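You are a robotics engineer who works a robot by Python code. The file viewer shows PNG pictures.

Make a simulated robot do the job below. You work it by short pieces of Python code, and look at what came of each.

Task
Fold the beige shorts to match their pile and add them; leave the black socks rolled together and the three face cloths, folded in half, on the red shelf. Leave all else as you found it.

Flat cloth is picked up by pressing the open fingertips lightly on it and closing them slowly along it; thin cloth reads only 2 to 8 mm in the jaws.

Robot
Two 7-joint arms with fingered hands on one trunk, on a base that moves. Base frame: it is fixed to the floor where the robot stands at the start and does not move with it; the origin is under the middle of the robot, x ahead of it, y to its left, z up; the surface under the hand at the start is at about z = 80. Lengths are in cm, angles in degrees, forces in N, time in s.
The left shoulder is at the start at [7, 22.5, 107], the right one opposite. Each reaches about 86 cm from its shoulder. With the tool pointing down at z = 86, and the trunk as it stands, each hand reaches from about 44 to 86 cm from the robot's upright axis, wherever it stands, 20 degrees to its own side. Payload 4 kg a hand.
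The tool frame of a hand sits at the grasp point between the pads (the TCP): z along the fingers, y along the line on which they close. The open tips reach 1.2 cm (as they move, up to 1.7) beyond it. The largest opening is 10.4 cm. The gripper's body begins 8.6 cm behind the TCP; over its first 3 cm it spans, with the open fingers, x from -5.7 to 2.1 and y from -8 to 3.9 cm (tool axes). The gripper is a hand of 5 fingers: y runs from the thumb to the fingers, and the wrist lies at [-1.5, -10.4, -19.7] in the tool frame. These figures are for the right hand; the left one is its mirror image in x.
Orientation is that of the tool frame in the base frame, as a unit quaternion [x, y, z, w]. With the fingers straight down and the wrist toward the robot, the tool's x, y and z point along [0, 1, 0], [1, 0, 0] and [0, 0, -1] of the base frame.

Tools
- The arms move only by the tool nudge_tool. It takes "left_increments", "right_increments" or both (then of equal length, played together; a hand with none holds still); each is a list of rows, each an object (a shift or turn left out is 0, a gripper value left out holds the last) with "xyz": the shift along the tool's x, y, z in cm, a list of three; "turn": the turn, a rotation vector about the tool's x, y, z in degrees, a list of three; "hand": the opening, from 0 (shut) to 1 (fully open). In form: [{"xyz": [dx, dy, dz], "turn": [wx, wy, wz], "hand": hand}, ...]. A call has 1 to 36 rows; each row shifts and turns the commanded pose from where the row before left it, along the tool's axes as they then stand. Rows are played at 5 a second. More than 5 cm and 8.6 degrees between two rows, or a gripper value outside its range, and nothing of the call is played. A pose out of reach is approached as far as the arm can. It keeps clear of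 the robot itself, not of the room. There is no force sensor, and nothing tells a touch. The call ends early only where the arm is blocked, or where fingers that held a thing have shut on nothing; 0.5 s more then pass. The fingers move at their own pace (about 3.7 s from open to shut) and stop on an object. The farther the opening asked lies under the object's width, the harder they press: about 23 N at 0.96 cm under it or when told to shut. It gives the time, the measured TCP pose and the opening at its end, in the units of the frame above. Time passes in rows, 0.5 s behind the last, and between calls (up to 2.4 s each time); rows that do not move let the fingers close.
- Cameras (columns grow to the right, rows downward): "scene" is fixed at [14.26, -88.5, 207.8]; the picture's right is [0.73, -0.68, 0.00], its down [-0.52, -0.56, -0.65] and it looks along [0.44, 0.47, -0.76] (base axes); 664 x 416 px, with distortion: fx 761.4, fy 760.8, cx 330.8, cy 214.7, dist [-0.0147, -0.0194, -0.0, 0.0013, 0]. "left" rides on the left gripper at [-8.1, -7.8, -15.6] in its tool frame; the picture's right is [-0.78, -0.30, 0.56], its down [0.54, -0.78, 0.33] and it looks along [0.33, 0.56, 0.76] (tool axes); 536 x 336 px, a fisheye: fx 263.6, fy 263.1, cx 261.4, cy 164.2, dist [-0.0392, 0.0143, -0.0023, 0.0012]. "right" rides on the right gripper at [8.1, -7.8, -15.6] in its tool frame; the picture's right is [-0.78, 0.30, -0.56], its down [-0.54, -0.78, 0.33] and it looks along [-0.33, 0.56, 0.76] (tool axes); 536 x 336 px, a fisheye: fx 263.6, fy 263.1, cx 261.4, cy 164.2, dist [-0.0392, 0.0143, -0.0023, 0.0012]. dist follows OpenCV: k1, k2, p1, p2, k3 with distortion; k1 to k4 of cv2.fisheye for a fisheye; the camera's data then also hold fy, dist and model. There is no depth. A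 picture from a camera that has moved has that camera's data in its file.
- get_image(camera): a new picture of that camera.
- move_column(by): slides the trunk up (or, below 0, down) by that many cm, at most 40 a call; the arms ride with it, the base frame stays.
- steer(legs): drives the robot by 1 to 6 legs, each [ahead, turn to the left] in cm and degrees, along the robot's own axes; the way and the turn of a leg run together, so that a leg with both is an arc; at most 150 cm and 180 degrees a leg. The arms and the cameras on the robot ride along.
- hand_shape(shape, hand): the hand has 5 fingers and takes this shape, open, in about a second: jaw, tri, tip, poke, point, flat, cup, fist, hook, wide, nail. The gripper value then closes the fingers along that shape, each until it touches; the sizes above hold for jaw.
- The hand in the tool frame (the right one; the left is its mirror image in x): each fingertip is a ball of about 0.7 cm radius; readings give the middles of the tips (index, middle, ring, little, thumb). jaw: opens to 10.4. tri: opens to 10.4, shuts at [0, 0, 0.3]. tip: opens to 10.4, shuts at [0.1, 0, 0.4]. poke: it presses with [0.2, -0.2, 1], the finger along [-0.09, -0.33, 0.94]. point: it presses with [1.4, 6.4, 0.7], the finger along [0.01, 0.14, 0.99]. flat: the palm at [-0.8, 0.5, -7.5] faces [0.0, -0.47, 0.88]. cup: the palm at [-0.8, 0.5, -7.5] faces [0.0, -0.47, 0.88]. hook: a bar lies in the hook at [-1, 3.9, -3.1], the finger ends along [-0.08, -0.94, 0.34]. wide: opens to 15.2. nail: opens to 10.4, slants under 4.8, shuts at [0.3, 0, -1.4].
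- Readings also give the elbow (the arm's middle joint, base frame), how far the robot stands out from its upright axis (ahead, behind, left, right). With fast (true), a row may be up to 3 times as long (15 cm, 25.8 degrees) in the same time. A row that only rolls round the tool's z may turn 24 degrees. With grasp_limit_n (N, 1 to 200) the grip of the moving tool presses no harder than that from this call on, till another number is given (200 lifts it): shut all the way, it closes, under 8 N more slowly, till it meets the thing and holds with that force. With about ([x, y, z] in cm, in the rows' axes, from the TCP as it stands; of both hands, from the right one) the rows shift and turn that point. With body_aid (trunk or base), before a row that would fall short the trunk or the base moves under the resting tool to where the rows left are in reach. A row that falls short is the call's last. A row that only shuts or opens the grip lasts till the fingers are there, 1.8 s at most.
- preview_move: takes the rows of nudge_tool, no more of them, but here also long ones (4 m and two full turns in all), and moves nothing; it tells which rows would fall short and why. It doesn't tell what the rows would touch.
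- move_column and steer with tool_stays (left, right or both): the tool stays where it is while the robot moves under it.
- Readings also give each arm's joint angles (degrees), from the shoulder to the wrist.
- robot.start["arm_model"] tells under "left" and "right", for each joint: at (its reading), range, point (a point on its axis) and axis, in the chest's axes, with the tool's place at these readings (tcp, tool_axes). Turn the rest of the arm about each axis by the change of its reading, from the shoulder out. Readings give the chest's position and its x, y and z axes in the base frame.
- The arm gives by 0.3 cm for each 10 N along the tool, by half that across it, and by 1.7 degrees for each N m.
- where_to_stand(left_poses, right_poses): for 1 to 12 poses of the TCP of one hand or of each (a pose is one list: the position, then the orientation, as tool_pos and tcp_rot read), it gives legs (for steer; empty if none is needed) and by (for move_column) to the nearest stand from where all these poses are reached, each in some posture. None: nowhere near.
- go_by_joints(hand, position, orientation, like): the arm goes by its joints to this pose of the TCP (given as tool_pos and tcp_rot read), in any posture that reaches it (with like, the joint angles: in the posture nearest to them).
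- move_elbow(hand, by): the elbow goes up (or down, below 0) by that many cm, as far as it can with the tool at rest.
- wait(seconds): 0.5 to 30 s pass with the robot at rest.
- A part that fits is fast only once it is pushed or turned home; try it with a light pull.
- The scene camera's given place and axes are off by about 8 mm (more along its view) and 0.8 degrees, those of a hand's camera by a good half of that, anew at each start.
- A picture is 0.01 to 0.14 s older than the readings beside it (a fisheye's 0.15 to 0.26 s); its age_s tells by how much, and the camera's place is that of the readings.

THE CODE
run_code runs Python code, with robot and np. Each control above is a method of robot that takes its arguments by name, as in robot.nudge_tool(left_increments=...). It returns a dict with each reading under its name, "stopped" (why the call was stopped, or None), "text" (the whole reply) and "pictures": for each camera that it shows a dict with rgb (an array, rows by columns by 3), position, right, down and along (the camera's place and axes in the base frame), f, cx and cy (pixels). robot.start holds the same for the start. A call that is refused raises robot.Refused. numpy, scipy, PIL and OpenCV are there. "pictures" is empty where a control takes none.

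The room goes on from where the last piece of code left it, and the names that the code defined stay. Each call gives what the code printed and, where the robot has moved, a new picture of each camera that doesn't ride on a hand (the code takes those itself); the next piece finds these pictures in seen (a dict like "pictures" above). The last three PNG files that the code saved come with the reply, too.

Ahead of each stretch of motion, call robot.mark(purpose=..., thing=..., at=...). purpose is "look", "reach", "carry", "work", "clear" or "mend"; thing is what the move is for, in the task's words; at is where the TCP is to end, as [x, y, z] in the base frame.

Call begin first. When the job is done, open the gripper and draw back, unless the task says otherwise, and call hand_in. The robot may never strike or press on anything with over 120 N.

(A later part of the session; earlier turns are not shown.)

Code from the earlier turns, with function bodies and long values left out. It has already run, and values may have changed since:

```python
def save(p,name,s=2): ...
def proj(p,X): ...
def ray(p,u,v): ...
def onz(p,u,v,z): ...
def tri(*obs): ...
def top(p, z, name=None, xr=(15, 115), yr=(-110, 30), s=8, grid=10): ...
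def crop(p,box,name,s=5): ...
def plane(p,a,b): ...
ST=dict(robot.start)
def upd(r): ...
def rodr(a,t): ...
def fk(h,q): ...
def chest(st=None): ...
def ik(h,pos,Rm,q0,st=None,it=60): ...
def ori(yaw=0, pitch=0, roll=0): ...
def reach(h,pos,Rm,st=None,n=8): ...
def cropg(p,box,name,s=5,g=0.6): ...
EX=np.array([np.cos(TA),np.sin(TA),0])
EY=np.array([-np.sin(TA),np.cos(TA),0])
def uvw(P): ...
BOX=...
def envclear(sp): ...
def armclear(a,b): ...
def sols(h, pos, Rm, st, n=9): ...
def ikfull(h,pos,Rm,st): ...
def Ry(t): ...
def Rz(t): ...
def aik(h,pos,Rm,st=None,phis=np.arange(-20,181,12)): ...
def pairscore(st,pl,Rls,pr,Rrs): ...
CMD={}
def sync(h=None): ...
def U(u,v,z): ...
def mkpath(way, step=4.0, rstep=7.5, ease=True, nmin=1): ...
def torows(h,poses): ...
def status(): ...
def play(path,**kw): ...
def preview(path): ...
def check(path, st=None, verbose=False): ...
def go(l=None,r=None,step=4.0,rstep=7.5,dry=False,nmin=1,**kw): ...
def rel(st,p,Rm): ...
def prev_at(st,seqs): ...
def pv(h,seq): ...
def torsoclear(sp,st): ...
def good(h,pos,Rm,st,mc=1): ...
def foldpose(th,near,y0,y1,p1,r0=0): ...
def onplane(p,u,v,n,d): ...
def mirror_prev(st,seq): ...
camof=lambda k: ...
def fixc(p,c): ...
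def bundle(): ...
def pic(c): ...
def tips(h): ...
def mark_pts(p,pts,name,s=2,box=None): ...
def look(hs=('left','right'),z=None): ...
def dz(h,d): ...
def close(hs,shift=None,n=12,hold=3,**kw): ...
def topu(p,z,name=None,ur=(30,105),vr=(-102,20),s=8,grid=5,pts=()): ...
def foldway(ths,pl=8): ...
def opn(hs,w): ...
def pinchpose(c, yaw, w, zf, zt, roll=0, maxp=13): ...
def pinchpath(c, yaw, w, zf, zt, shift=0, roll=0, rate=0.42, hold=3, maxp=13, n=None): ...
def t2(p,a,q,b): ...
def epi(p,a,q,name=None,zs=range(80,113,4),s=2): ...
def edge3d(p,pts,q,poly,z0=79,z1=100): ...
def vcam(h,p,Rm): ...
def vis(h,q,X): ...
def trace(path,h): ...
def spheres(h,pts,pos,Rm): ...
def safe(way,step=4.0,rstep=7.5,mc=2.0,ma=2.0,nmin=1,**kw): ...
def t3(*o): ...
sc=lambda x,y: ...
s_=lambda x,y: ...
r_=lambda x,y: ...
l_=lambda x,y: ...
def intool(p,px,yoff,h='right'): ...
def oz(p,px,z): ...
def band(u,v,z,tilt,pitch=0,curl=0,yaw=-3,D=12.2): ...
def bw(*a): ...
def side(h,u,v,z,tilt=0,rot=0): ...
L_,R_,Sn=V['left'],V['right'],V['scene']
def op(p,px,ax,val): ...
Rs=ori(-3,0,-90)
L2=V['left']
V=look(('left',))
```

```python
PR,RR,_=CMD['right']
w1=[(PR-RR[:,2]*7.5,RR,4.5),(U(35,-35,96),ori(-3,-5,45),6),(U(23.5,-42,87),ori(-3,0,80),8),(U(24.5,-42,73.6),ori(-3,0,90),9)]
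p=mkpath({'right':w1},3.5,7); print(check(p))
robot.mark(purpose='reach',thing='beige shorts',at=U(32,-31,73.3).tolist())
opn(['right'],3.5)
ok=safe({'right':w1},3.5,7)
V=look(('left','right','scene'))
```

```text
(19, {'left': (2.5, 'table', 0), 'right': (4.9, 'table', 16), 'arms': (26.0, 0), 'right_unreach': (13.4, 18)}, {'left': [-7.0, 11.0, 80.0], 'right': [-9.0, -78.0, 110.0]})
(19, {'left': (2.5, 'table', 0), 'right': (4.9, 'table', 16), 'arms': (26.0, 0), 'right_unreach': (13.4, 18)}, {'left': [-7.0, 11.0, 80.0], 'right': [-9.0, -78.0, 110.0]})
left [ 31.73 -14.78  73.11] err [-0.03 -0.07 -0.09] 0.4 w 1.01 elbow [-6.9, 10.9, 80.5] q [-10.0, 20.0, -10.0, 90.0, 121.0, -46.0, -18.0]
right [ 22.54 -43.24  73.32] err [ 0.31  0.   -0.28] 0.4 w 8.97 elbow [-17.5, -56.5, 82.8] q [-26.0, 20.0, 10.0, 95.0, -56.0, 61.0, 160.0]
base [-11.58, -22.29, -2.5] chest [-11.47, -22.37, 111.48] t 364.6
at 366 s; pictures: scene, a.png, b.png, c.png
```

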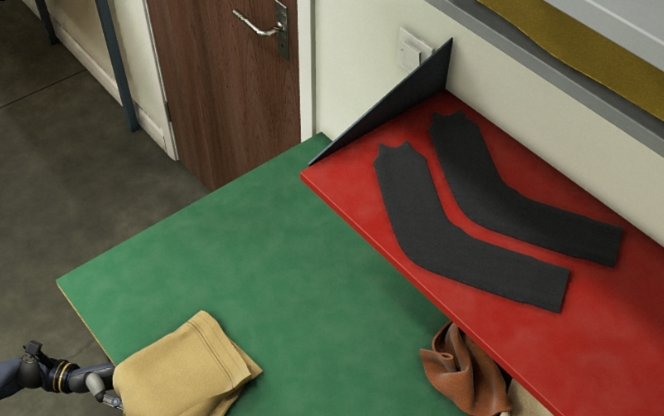

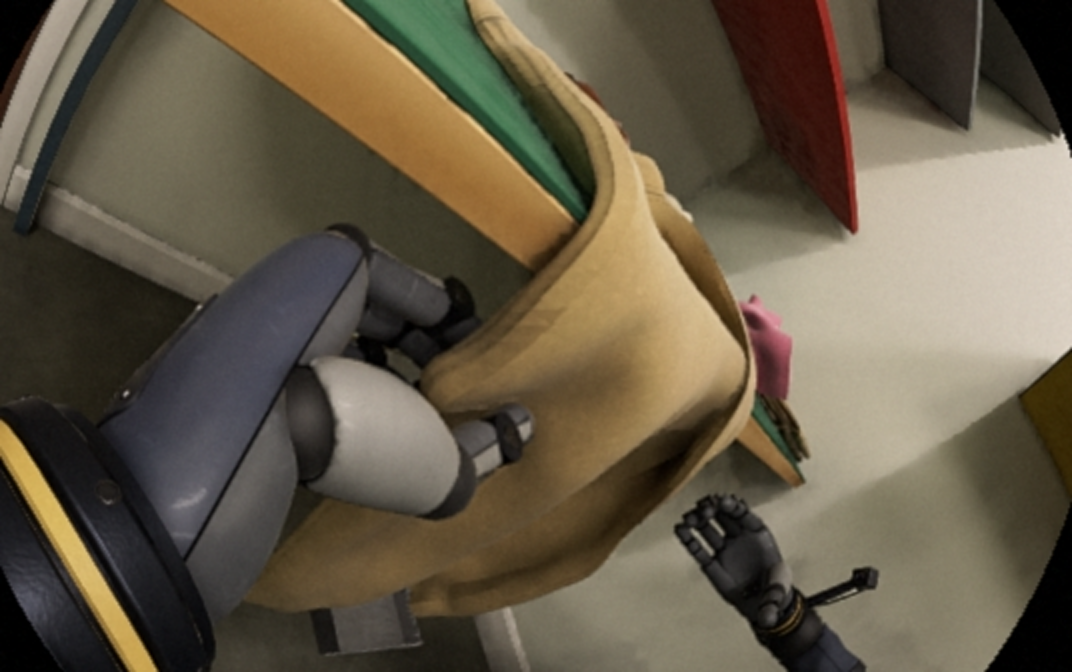

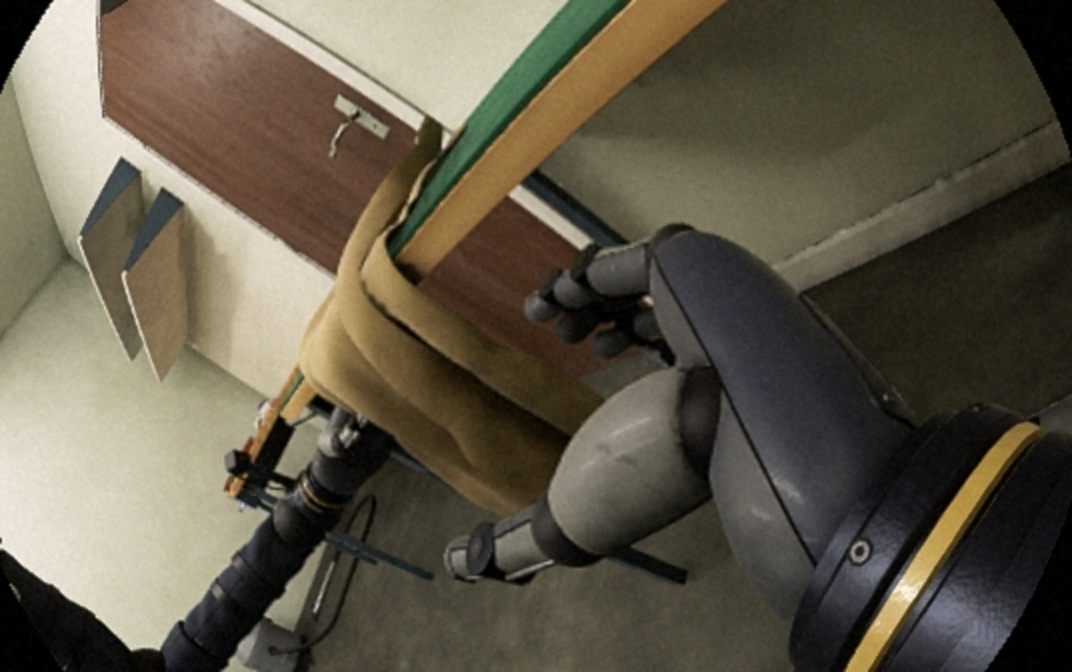

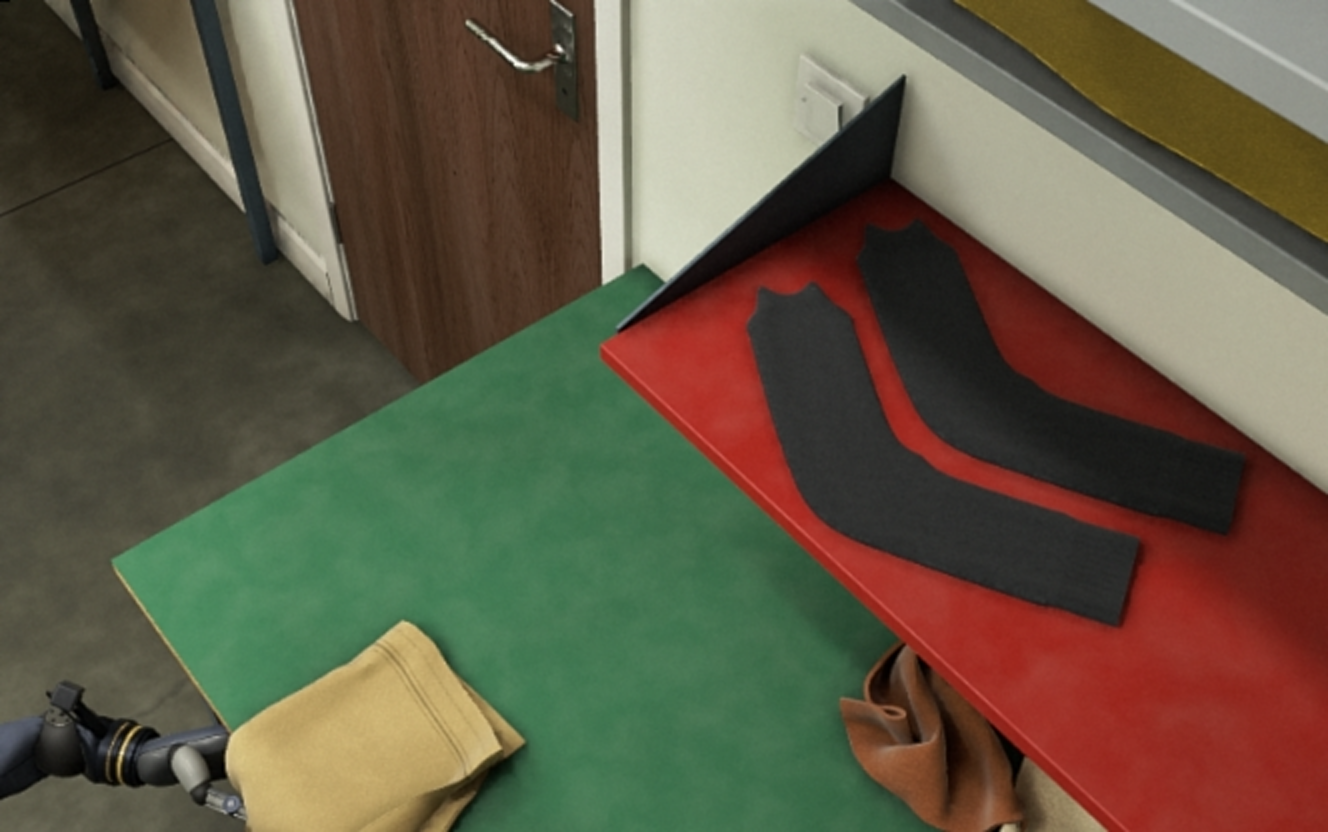

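```python
L_,R_,Sn=V['left'],V['right'],V['scene']
cropg(R_,(140,90,320,270),'a.png',6,0.6); cropg(L_,(190,140,400,320),'b.png',5,0.6); topu(Sn,81.5,'c.png',(25,62),(-42,0),20)
```

```text
at 366 s; pictures: a.png, b.png, c.png
```

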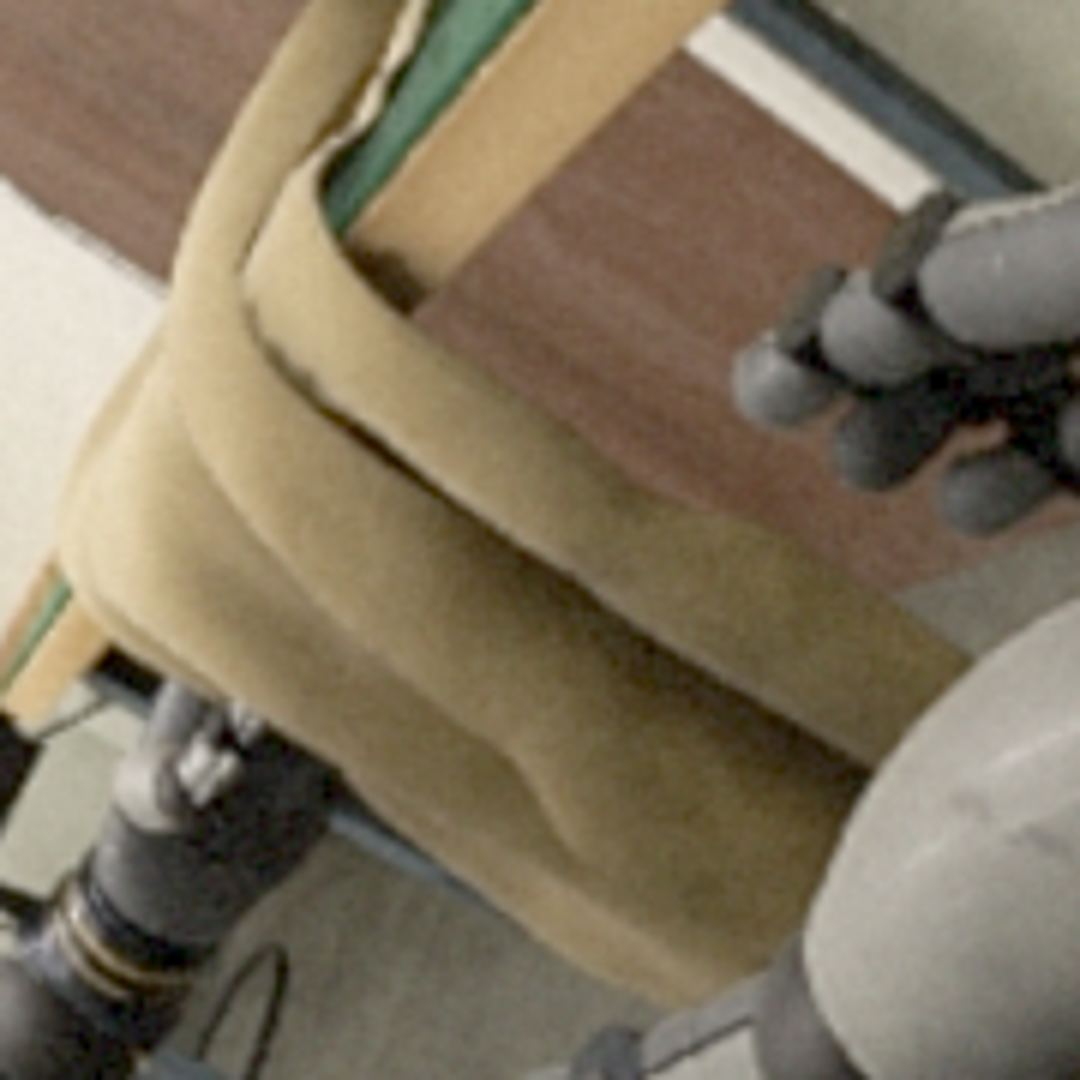

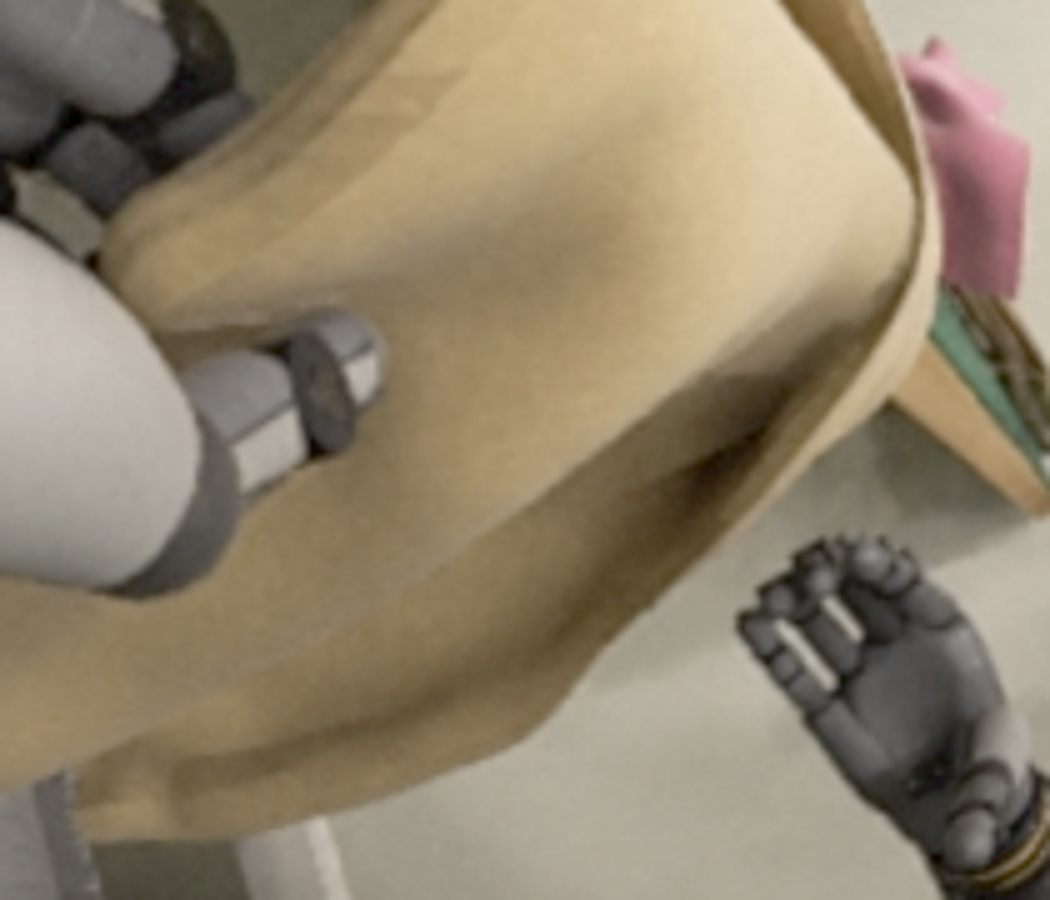

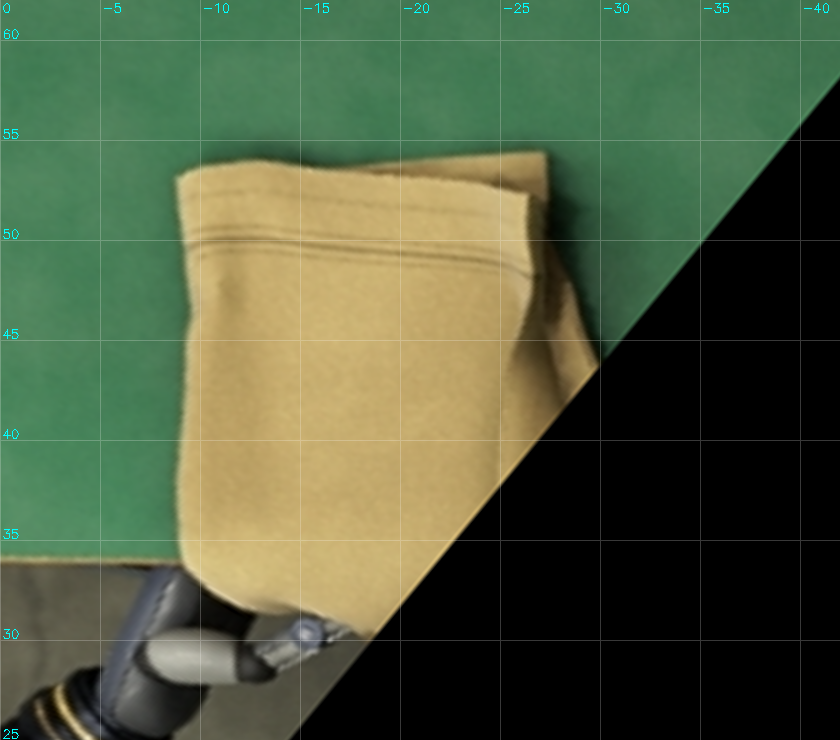

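```python
def edge3(p,pts,q,poly,t0=10,t1=70):
    poly=np.array(poly,float); dense=np.vstack([np.linspace(poly[i],poly[i+1],40) for i in range(len(poly)-1)]); out=[]
    for a in pts:
        d0=np.array(ray(p,a[0]/2-.25,a[1]/2-.25)).ravel(); d0/=np.linalg.norm(d0); X=np.array(p['position'])+np.outer(np.arange(t0,t1,0.1),d0); uv=(proj(q,X)+.25)*2
        d=np.linalg.norm(uv[:,None]-dense[None],axis=2).min(1); i=d.argmin(); out.append(X[i]); print(np.round(a),uvw(X[i]).round(1),round(d[i],1))
    return out
rc=lambda x,y:(2*(140+x/6),2*(90+y/6)); lc=lambda x,y:(2*(190+x/5),2*(140+y/5))
Al=[lc(*x) for x in [(860,0),(915,150),(922,250),(860,380),(790,470),(700,560),(600,655),(530,740),(300,820),(90,835)]]
Ar=[rc(*x) for x in [(180,280),(175,400),(250,520),(400,680),(520,770),(580,860)]]
edge3(R_,Ar,L_,Al,20,50)
for x in [(320,160),(245,280),(300,390),(430,480),(640,630),(870,780)]: print('Bedge',op(R_,rc(*x),1,-30),op(R_,rc(*x),1,-32))
for x in [(345,240),(450,340),(640,480),(800,530)]: print('Bback',op(R_,rc(*x),1,-30),op(R_,rc(*x),1,-32))
for x in [(60,540),(200,680),(440,870),(670,1000)]: print('bulge',op(R_,rc(*x),1,-18),op(R_,rc(*x),1,-22))
for x in [(900,200),(700,380),(500,520),(200,700)]: print('bulgeL',op(L_,lc(*x),1,-18),op(L_,lc(*x),1,-22))
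print(op(R_,rc(345,240),0,34.2),op(R_,rc(415,315),0,34.2))
```

```text
[340. 273.] [ 36.2 -24.7  81.8] 0.1
[338. 313.] [ 33.1 -25.3  80.4] 0.5
[363. 353.] [ 31.4 -25.7  77.6] 0.1
[413. 407.] [ 29.8 -26.1  73. ] 0.5
[453. 437.] [ 29.1 -26.9  69.9] 0.2
[473. 467.] [ 27.9 -26.8  67.7] 0.5
Bedge [ 37.5 -30.   80.6] [ 36.1 -32.   80.6]
Bedge [ 34.  -30.   80.5] [ 32.8 -32.   80.6]
Bedge [ 32.5 -30.   78.4] [ 31.4 -32.   78.6]
Bedge [ 32.4 -30.   75.2] [ 31.3 -32.   75.6]
Bedge [ 32.  -30.   69.7] [ 30.9 -32.   70.5]
Bedge [ 31.7 -30.   63.1] [ 30.7 -32.   64.4]
Bback [ 36.1 -30.   79.2] [ 34.8 -32.   79.3]
Bback [ 35.5 -30.   76.1] [ 34.2 -32.   76.5]
Bback [ 35.2 -30.   71. ] [ 33.9 -32.   71.7]
Bback [ 36.4 -30.   66.8] [ 35.  -32.   67.9]
bulge [ 31.4 -18.   81. ] [ 30. -22.  81.]
bulge [ 30.1 -18.   75.9] [ 28.8 -22.   76.4]
bulge [ 28.7 -18.   67.7] [ 27.6 -22.   69. ]
bulge [ 28.3 -18.   59.7] [ 27.2 -22.   61.9]
bulgeL [ 31.8 -18.   80.9] [ 33.3 -22.   80.8]
bulgeL [ 31.  -18.   76.7] [ 32.3 -22.   75.7]
bulgeL [ 30.5 -18.   72.6] [ 31.7 -22.   70.8]
bulgeL [ 29.8 -18.   65.4] [ 30.9 -22.   62.2]
[ 34.2 -32.9  79.4] [ 34.2 -32.   77.4]
at 366 s; pictures: none, as the robot has not moved
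```

```python
Rp=ori(-50,0,90)
way={'right':[(U(26.5,-34,73.4),ori(-45,0,90),9.2),(U(30.8,-30.3,73.4),Rp,9.2),(U(34.4,-27.1,73.4),Rp,9.2)]}
sw=[(U(33.8,-29.5,73.3),ori(-35,0,90),6),(U(33.0,-32,73.3),ori(-15,0,90),3.5),(U(32.7,-33.3,73.3),ori(-3,0,90),2.4)]
p=mkpath({'right':way['right']+sw},2.5,7); print(check(p)); print(preview(p)[:300])
ok=safe(way,2.5,7,mc=0.5)
V=look(('left','right'))
```

```text
(19, {'left': (2.5, 'table', 0), 'right': (2.3, 'table', 18), 'arms': (17.9, 10)}, {'left': [-7.0, 11.0, 81.0], 'right': [-9.0, -62.0, 83.0]})
every row is in reach
right fingertips at the last pose, as now bent (base frame): [[36.5, -34.9, 73.6], [36.5, -34.9, 71.9], [36.4, -35.3, 70.2], [36.3, -36.9, 68.7], [26.0, -34.5, 73.0]]
(12, {'left': (2.5, 'table', 0), 'right': (3.0, 'table', 11), 'arms': (17.3, 11)}, {'left': [-7.0, 11.0, 81.0], 'right': [-18.0, -32.0, 84.0]})
left [ 31.74 -14.85  73.1 ] err [-0.02 -0.14 -0.1 ] 0.4 w 1.01 elbow [-6.8, 10.9, 80.5] q [-10.0, 20.0, -10.0, 90.0, 121.0, -46.0, -18.0]
right [ 33.32 -28.94  73.1 ] err [ 0.41 -0.05 -0.3 ] 0.2 w 9.17 elbow [-12.6, -51.4, 79.8] q [-15.0, 14.0, -37.0, 98.0, 74.0, 35.0, 21.0]
base [-11.58, -22.29, -2.5] chest [-11.47, -22.42, 111.49] t 370.6
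at 371 s; pictures: scene, a.png, b.png
```

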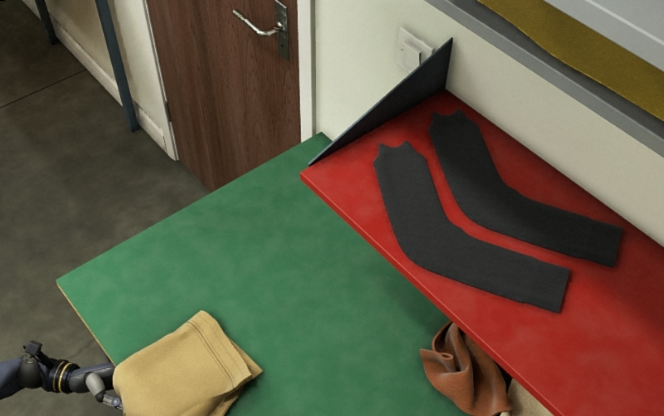

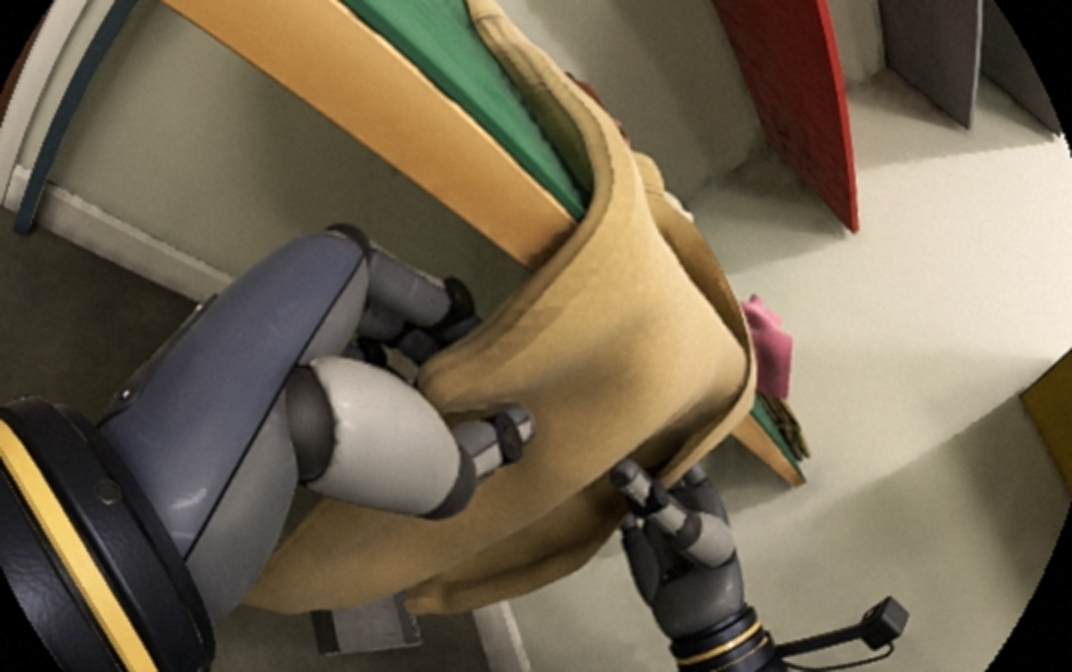

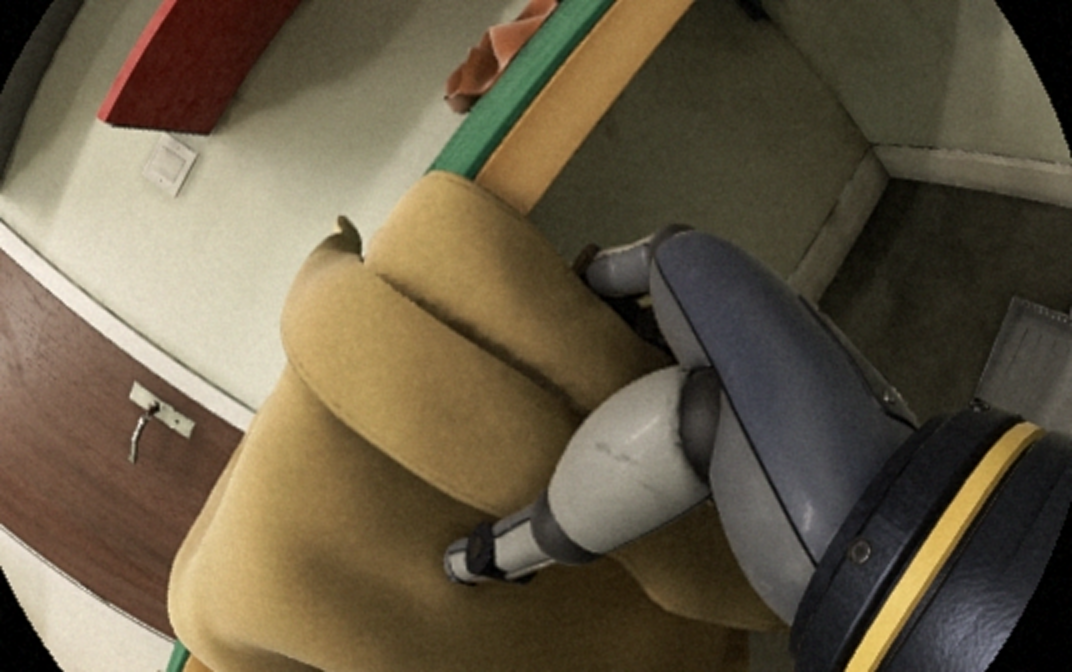

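```python
robot.mark(purpose='work',thing='beige shorts',at=U(32.7,-32,73.3).tolist())
sw=[(U(34.2,-29.3,73.5),ori(-40,0,90),6.5),(U(33.2,-31.5,73.5),ori(-22,0,90),4),(U(32.5,-32.3,73.5),ori(-8,0,90),2.6)]
ok=safe({'right':sw},1.2,5,mc=0.5)
V=look(('left','right','scene'))
```

```text
(10, {'left': (2.5, 'table', 0), 'right': (2.4, 'table', 6), 'arms': (18.0, 0)}, {'left': [-7.0, 11.0, 81.0], 'right': [0.0, -70.0, 90.0]})
left [ 31.74 -14.85  73.11] err [-0.02 -0.14 -0.09] 0.4 w 1.01 elbow [-6.8, 10.9, 80.5] q [-10.0, 20.0, -10.0, 90.0, 121.0, -46.0, -18.0]
right [ 31.12 -34.12  73.2 ] err [ 0.38 -0.14 -0.3 ] 0.3 w 2.77 elbow [0.4, -69.9, 90.3] q [16.0, 51.0, -69.0, 94.0, 45.0, 34.0, 85.0]
base [-11.58, -22.29, -2.5] chest [-11.47, -22.43, 111.49] t 373.8
at 375 s; pictures: scene, a.png, b.png, c.png
```

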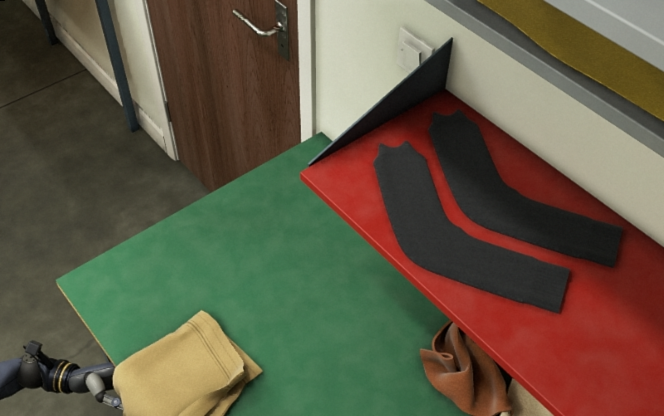

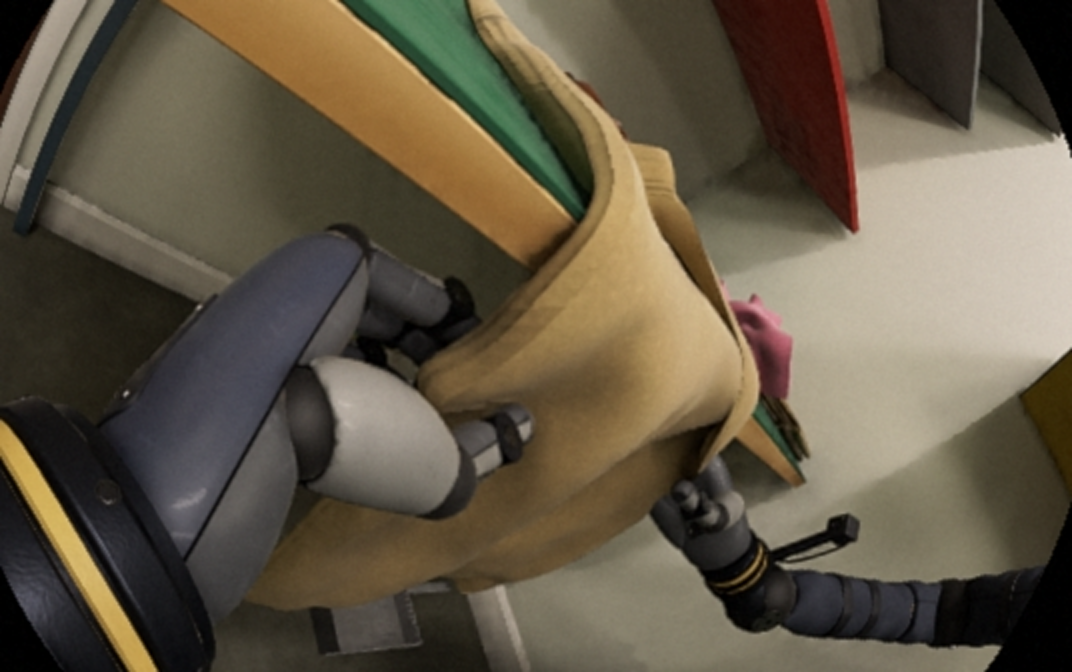

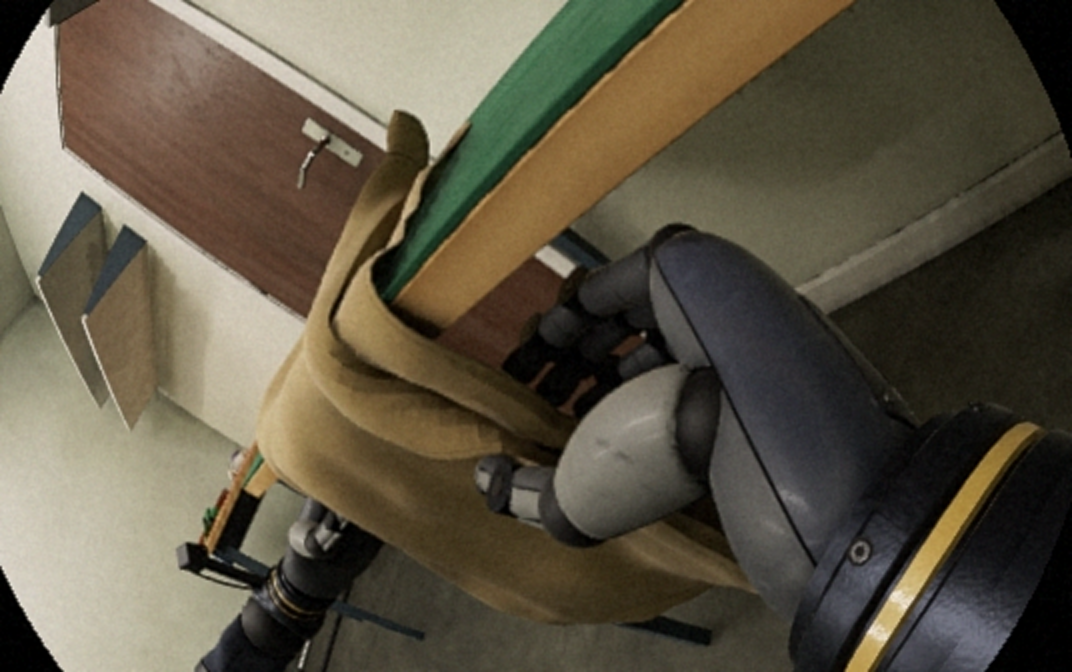

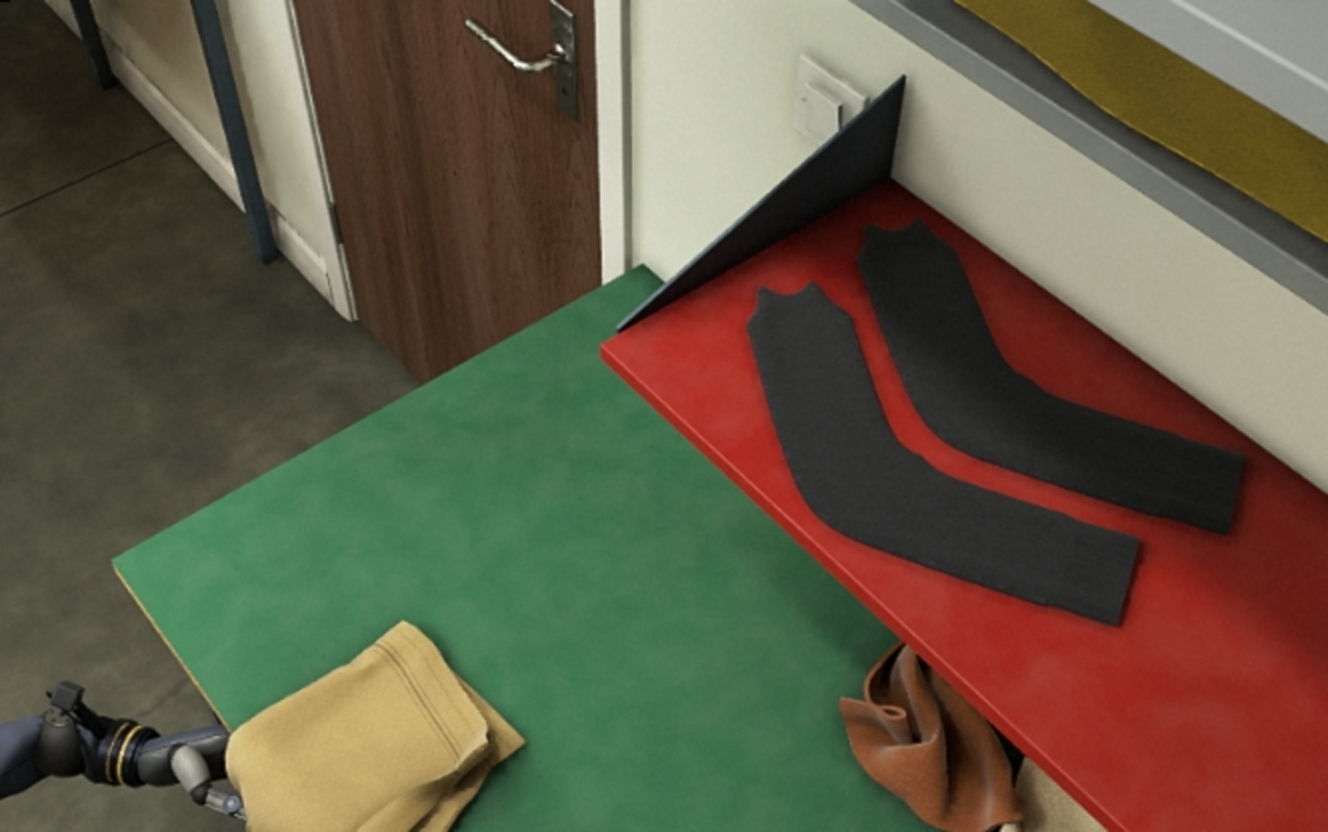

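```python
R2=V['right']; L2=V['left']
cropg(R2,(190,140,400,320),'a.png',5,0.55); cropg(L2,(290,180,420,310),'b.png',7,0.55)
for px in [(470,456),(520,458),(556,462)]: print('A',[intool(R2,px,y)[0] for y in (-1.4,-0.5)])
for px in [(440,338),(505,375),(565,415)]: print('B',[intool(R2,px,y)[0] for y in (0,1.3)])
print(ST['right_fingertips'])
```

```text
A [array([ 0.7, -1.4,  1.4]), array([-0.4, -0.5,  3.9])]
A [array([-0.2, -1.4, -0.8]), array([-1.3, -0.5,  1.4])]
A [array([-0.9, -1.4, -1.9]), array([-2.2, -0.5,  0.1])]
B [array([ 4.5,  0. , -2.5]), array([ 4. ,  1.3, -0.2])]
B [array([ 2.2,  0. , -2.7]), array([ 1.3,  1.3, -0.4])]
B [array([-0.4, -0. , -2.5]), array([-1.8,  1.3, -0.2])]
[[0.58, 1.97, 0.41], [-1.15, 2.03, 0.39], [-2.84, 1.94, -0.01], [-4.24, 2.1, -1.12], [-0.02, -2.09, 0.26]]
at 375 s; pictures: a.png, b.png
```

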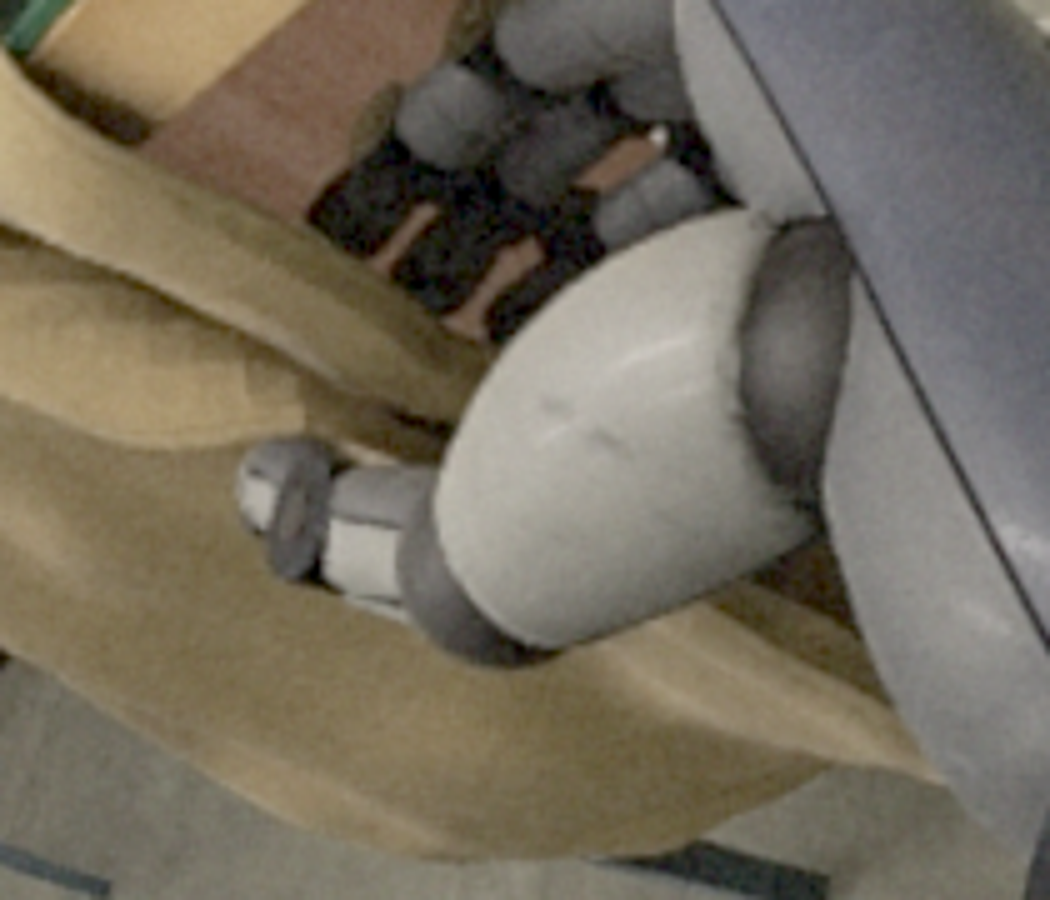

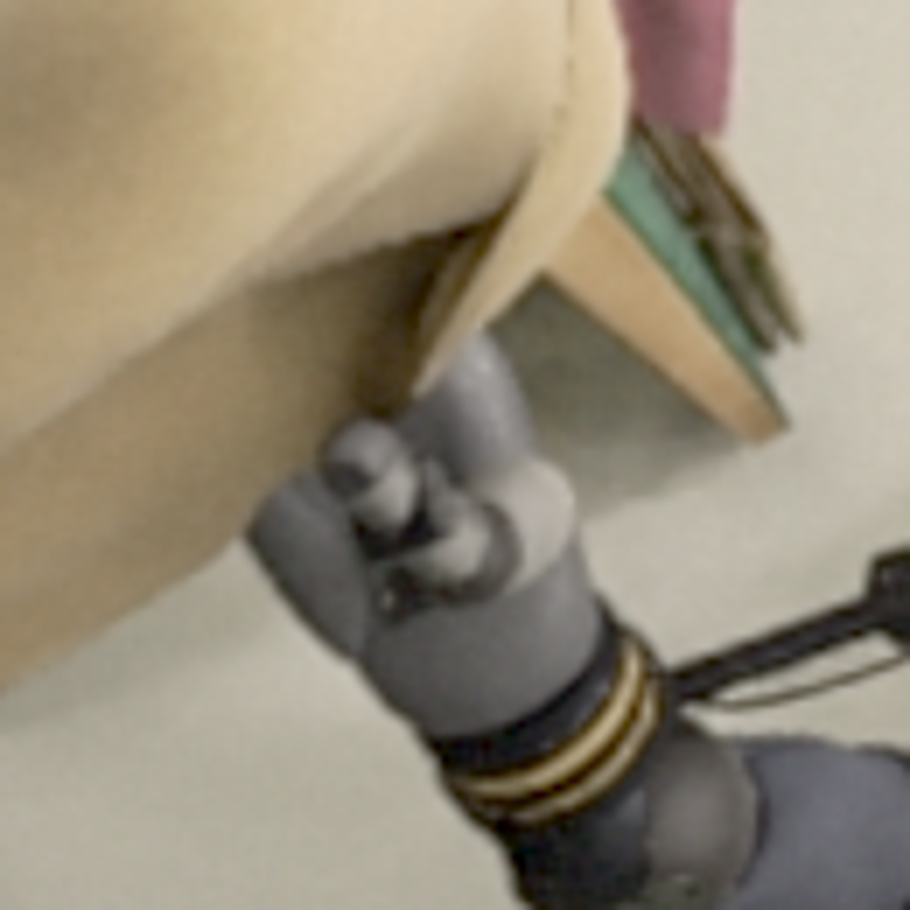

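```python
ok=safe({'right':[(U(32.4,-29.6,73.5),ori(-3,0,90),2.7)]},1.0,5,mc=0.5)
V=look(('left','right')); R2=V['right']
cropg(R2,(190,140,400,320),'c.png',5,0.55)
```

```text
(4, {'left': (2.5, 'table', 0), 'right': (2.3, 'table', 3), 'arms': (22.2, 3)}, {'left': [-7.0, 11.0, 81.0], 'right': [2.0, -69.0, 90.0]})
left [ 31.73 -14.85  73.11] err [-0.03 -0.14 -0.09] 0.4 w 1.01 elbow [-6.8, 10.9, 80.5] q [-10.0, 20.0, -10.0, 90.0, 121.0, -46.0, -18.0]
right [ 31.19 -31.34  73.16] err [ 0.41 -0.06 -0.34] 0.2 w 2.77 elbow [2.5, -68.9, 89.8] q [21.0, 48.0, -73.0, 92.0, 40.0, 33.0, 90.0]
base [-11.58, -22.29, -2.5] chest [-11.48, -22.43, 111.49] t 376.1
at 377 s; pictures: scene, a.png, b.png, c.png
```

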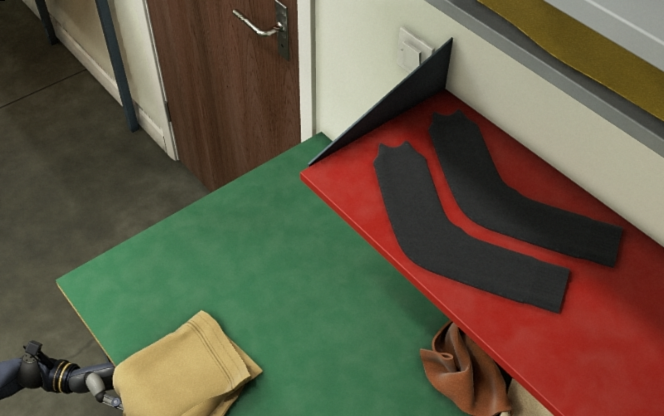

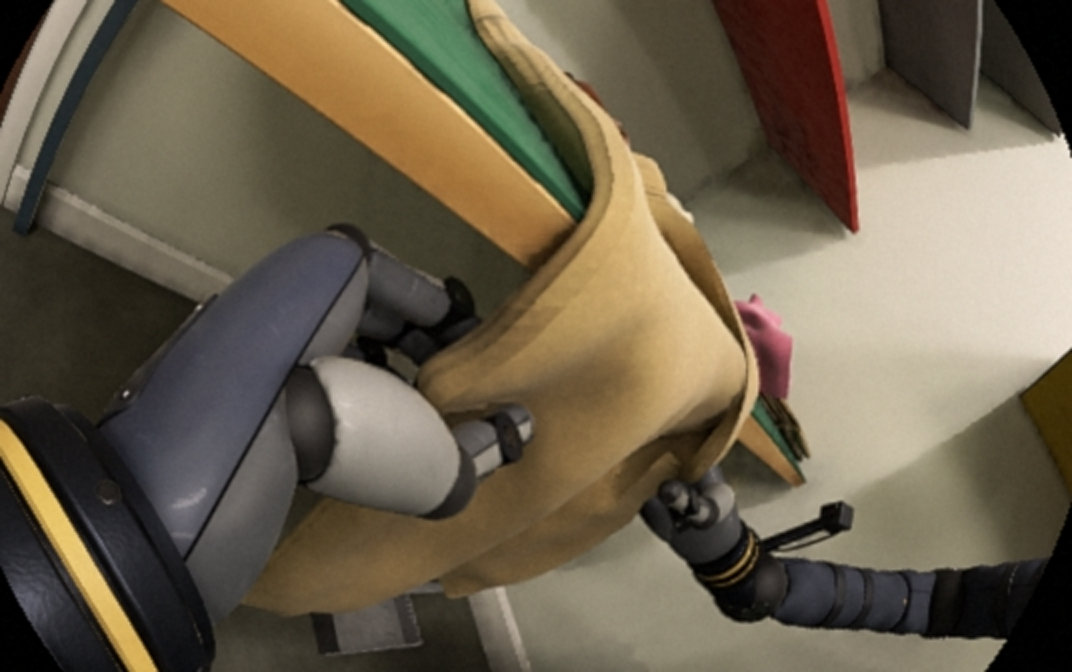

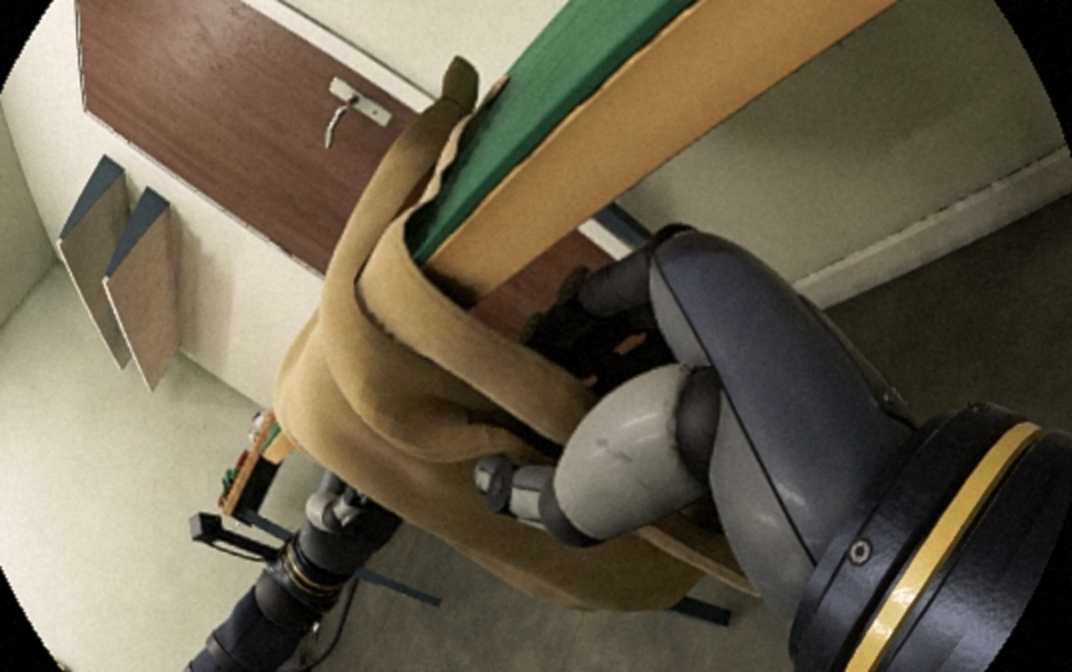

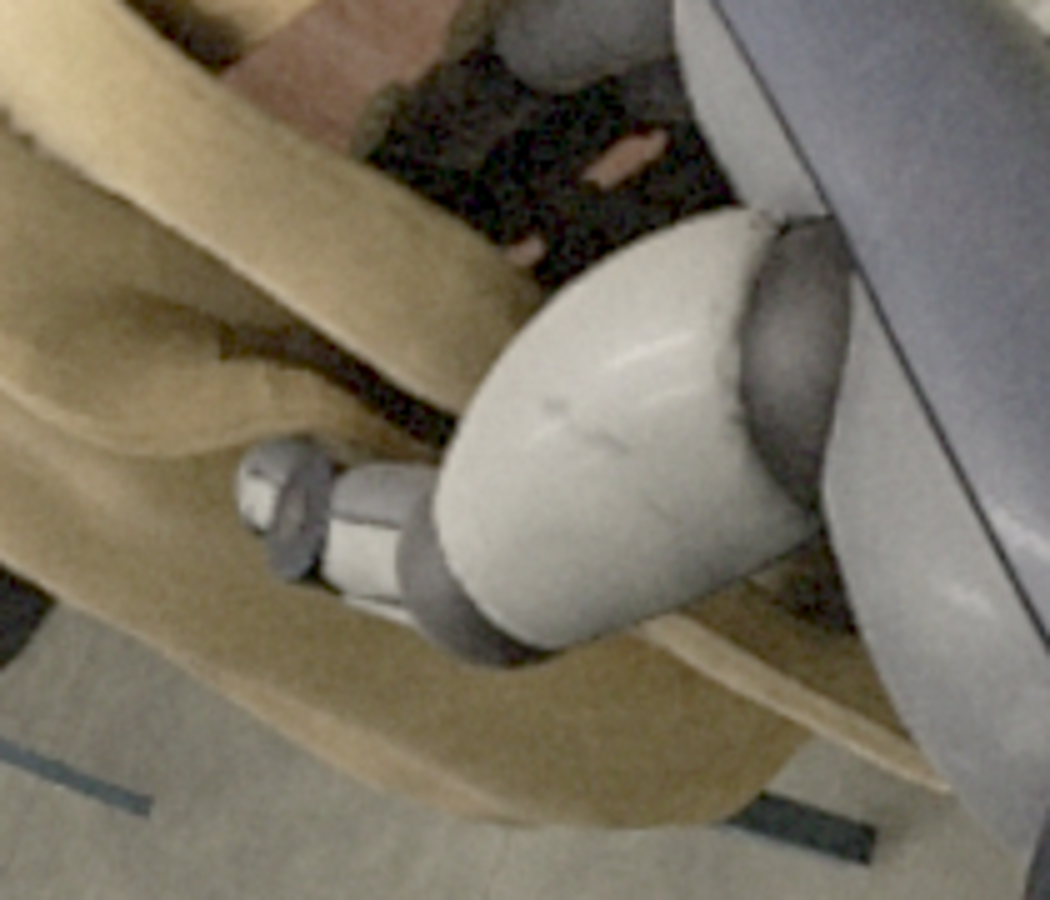

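```python
close(['right'],shift={'right':-EY*0.7},n=5,hold=3)
ok=safe({'right':[(U(32.0,-33.2,73.5),None,0)]},0.8,5,mc=0.5)
V=look(('left','right','scene')); R2=V['right']
```

```text
(5, {'left': (2.5, 'table', 0), 'right': (2.3, 'table', 0), 'arms': (23.2, 0)}, {'left': [-7.0, 11.0, 81.0], 'right': [2.0, -71.0, 92.0]})
left [ 31.71 -14.91  73.09] err [-0.05 -0.2  -0.11] 0.5 w 1.01 elbow [-6.9, 10.9, 80.5] q [-10.0, 20.0, -10.0, 90.0, 121.0, -46.0, -18.0]
right [ 30.59 -34.76  73.24] err [ 0.4   0.1  -0.26] 0.2 w 0.55 elbow [1.8, -70.5, 91.5] q [21.0, 52.0, -74.0, 92.0, 39.0, 37.0, 93.0]
base [-11.58, -22.29, -2.5] chest [-11.47, -22.41, 111.49] t 380.9
at 382 s; pictures: scene, a.png, b.png, c.png
```

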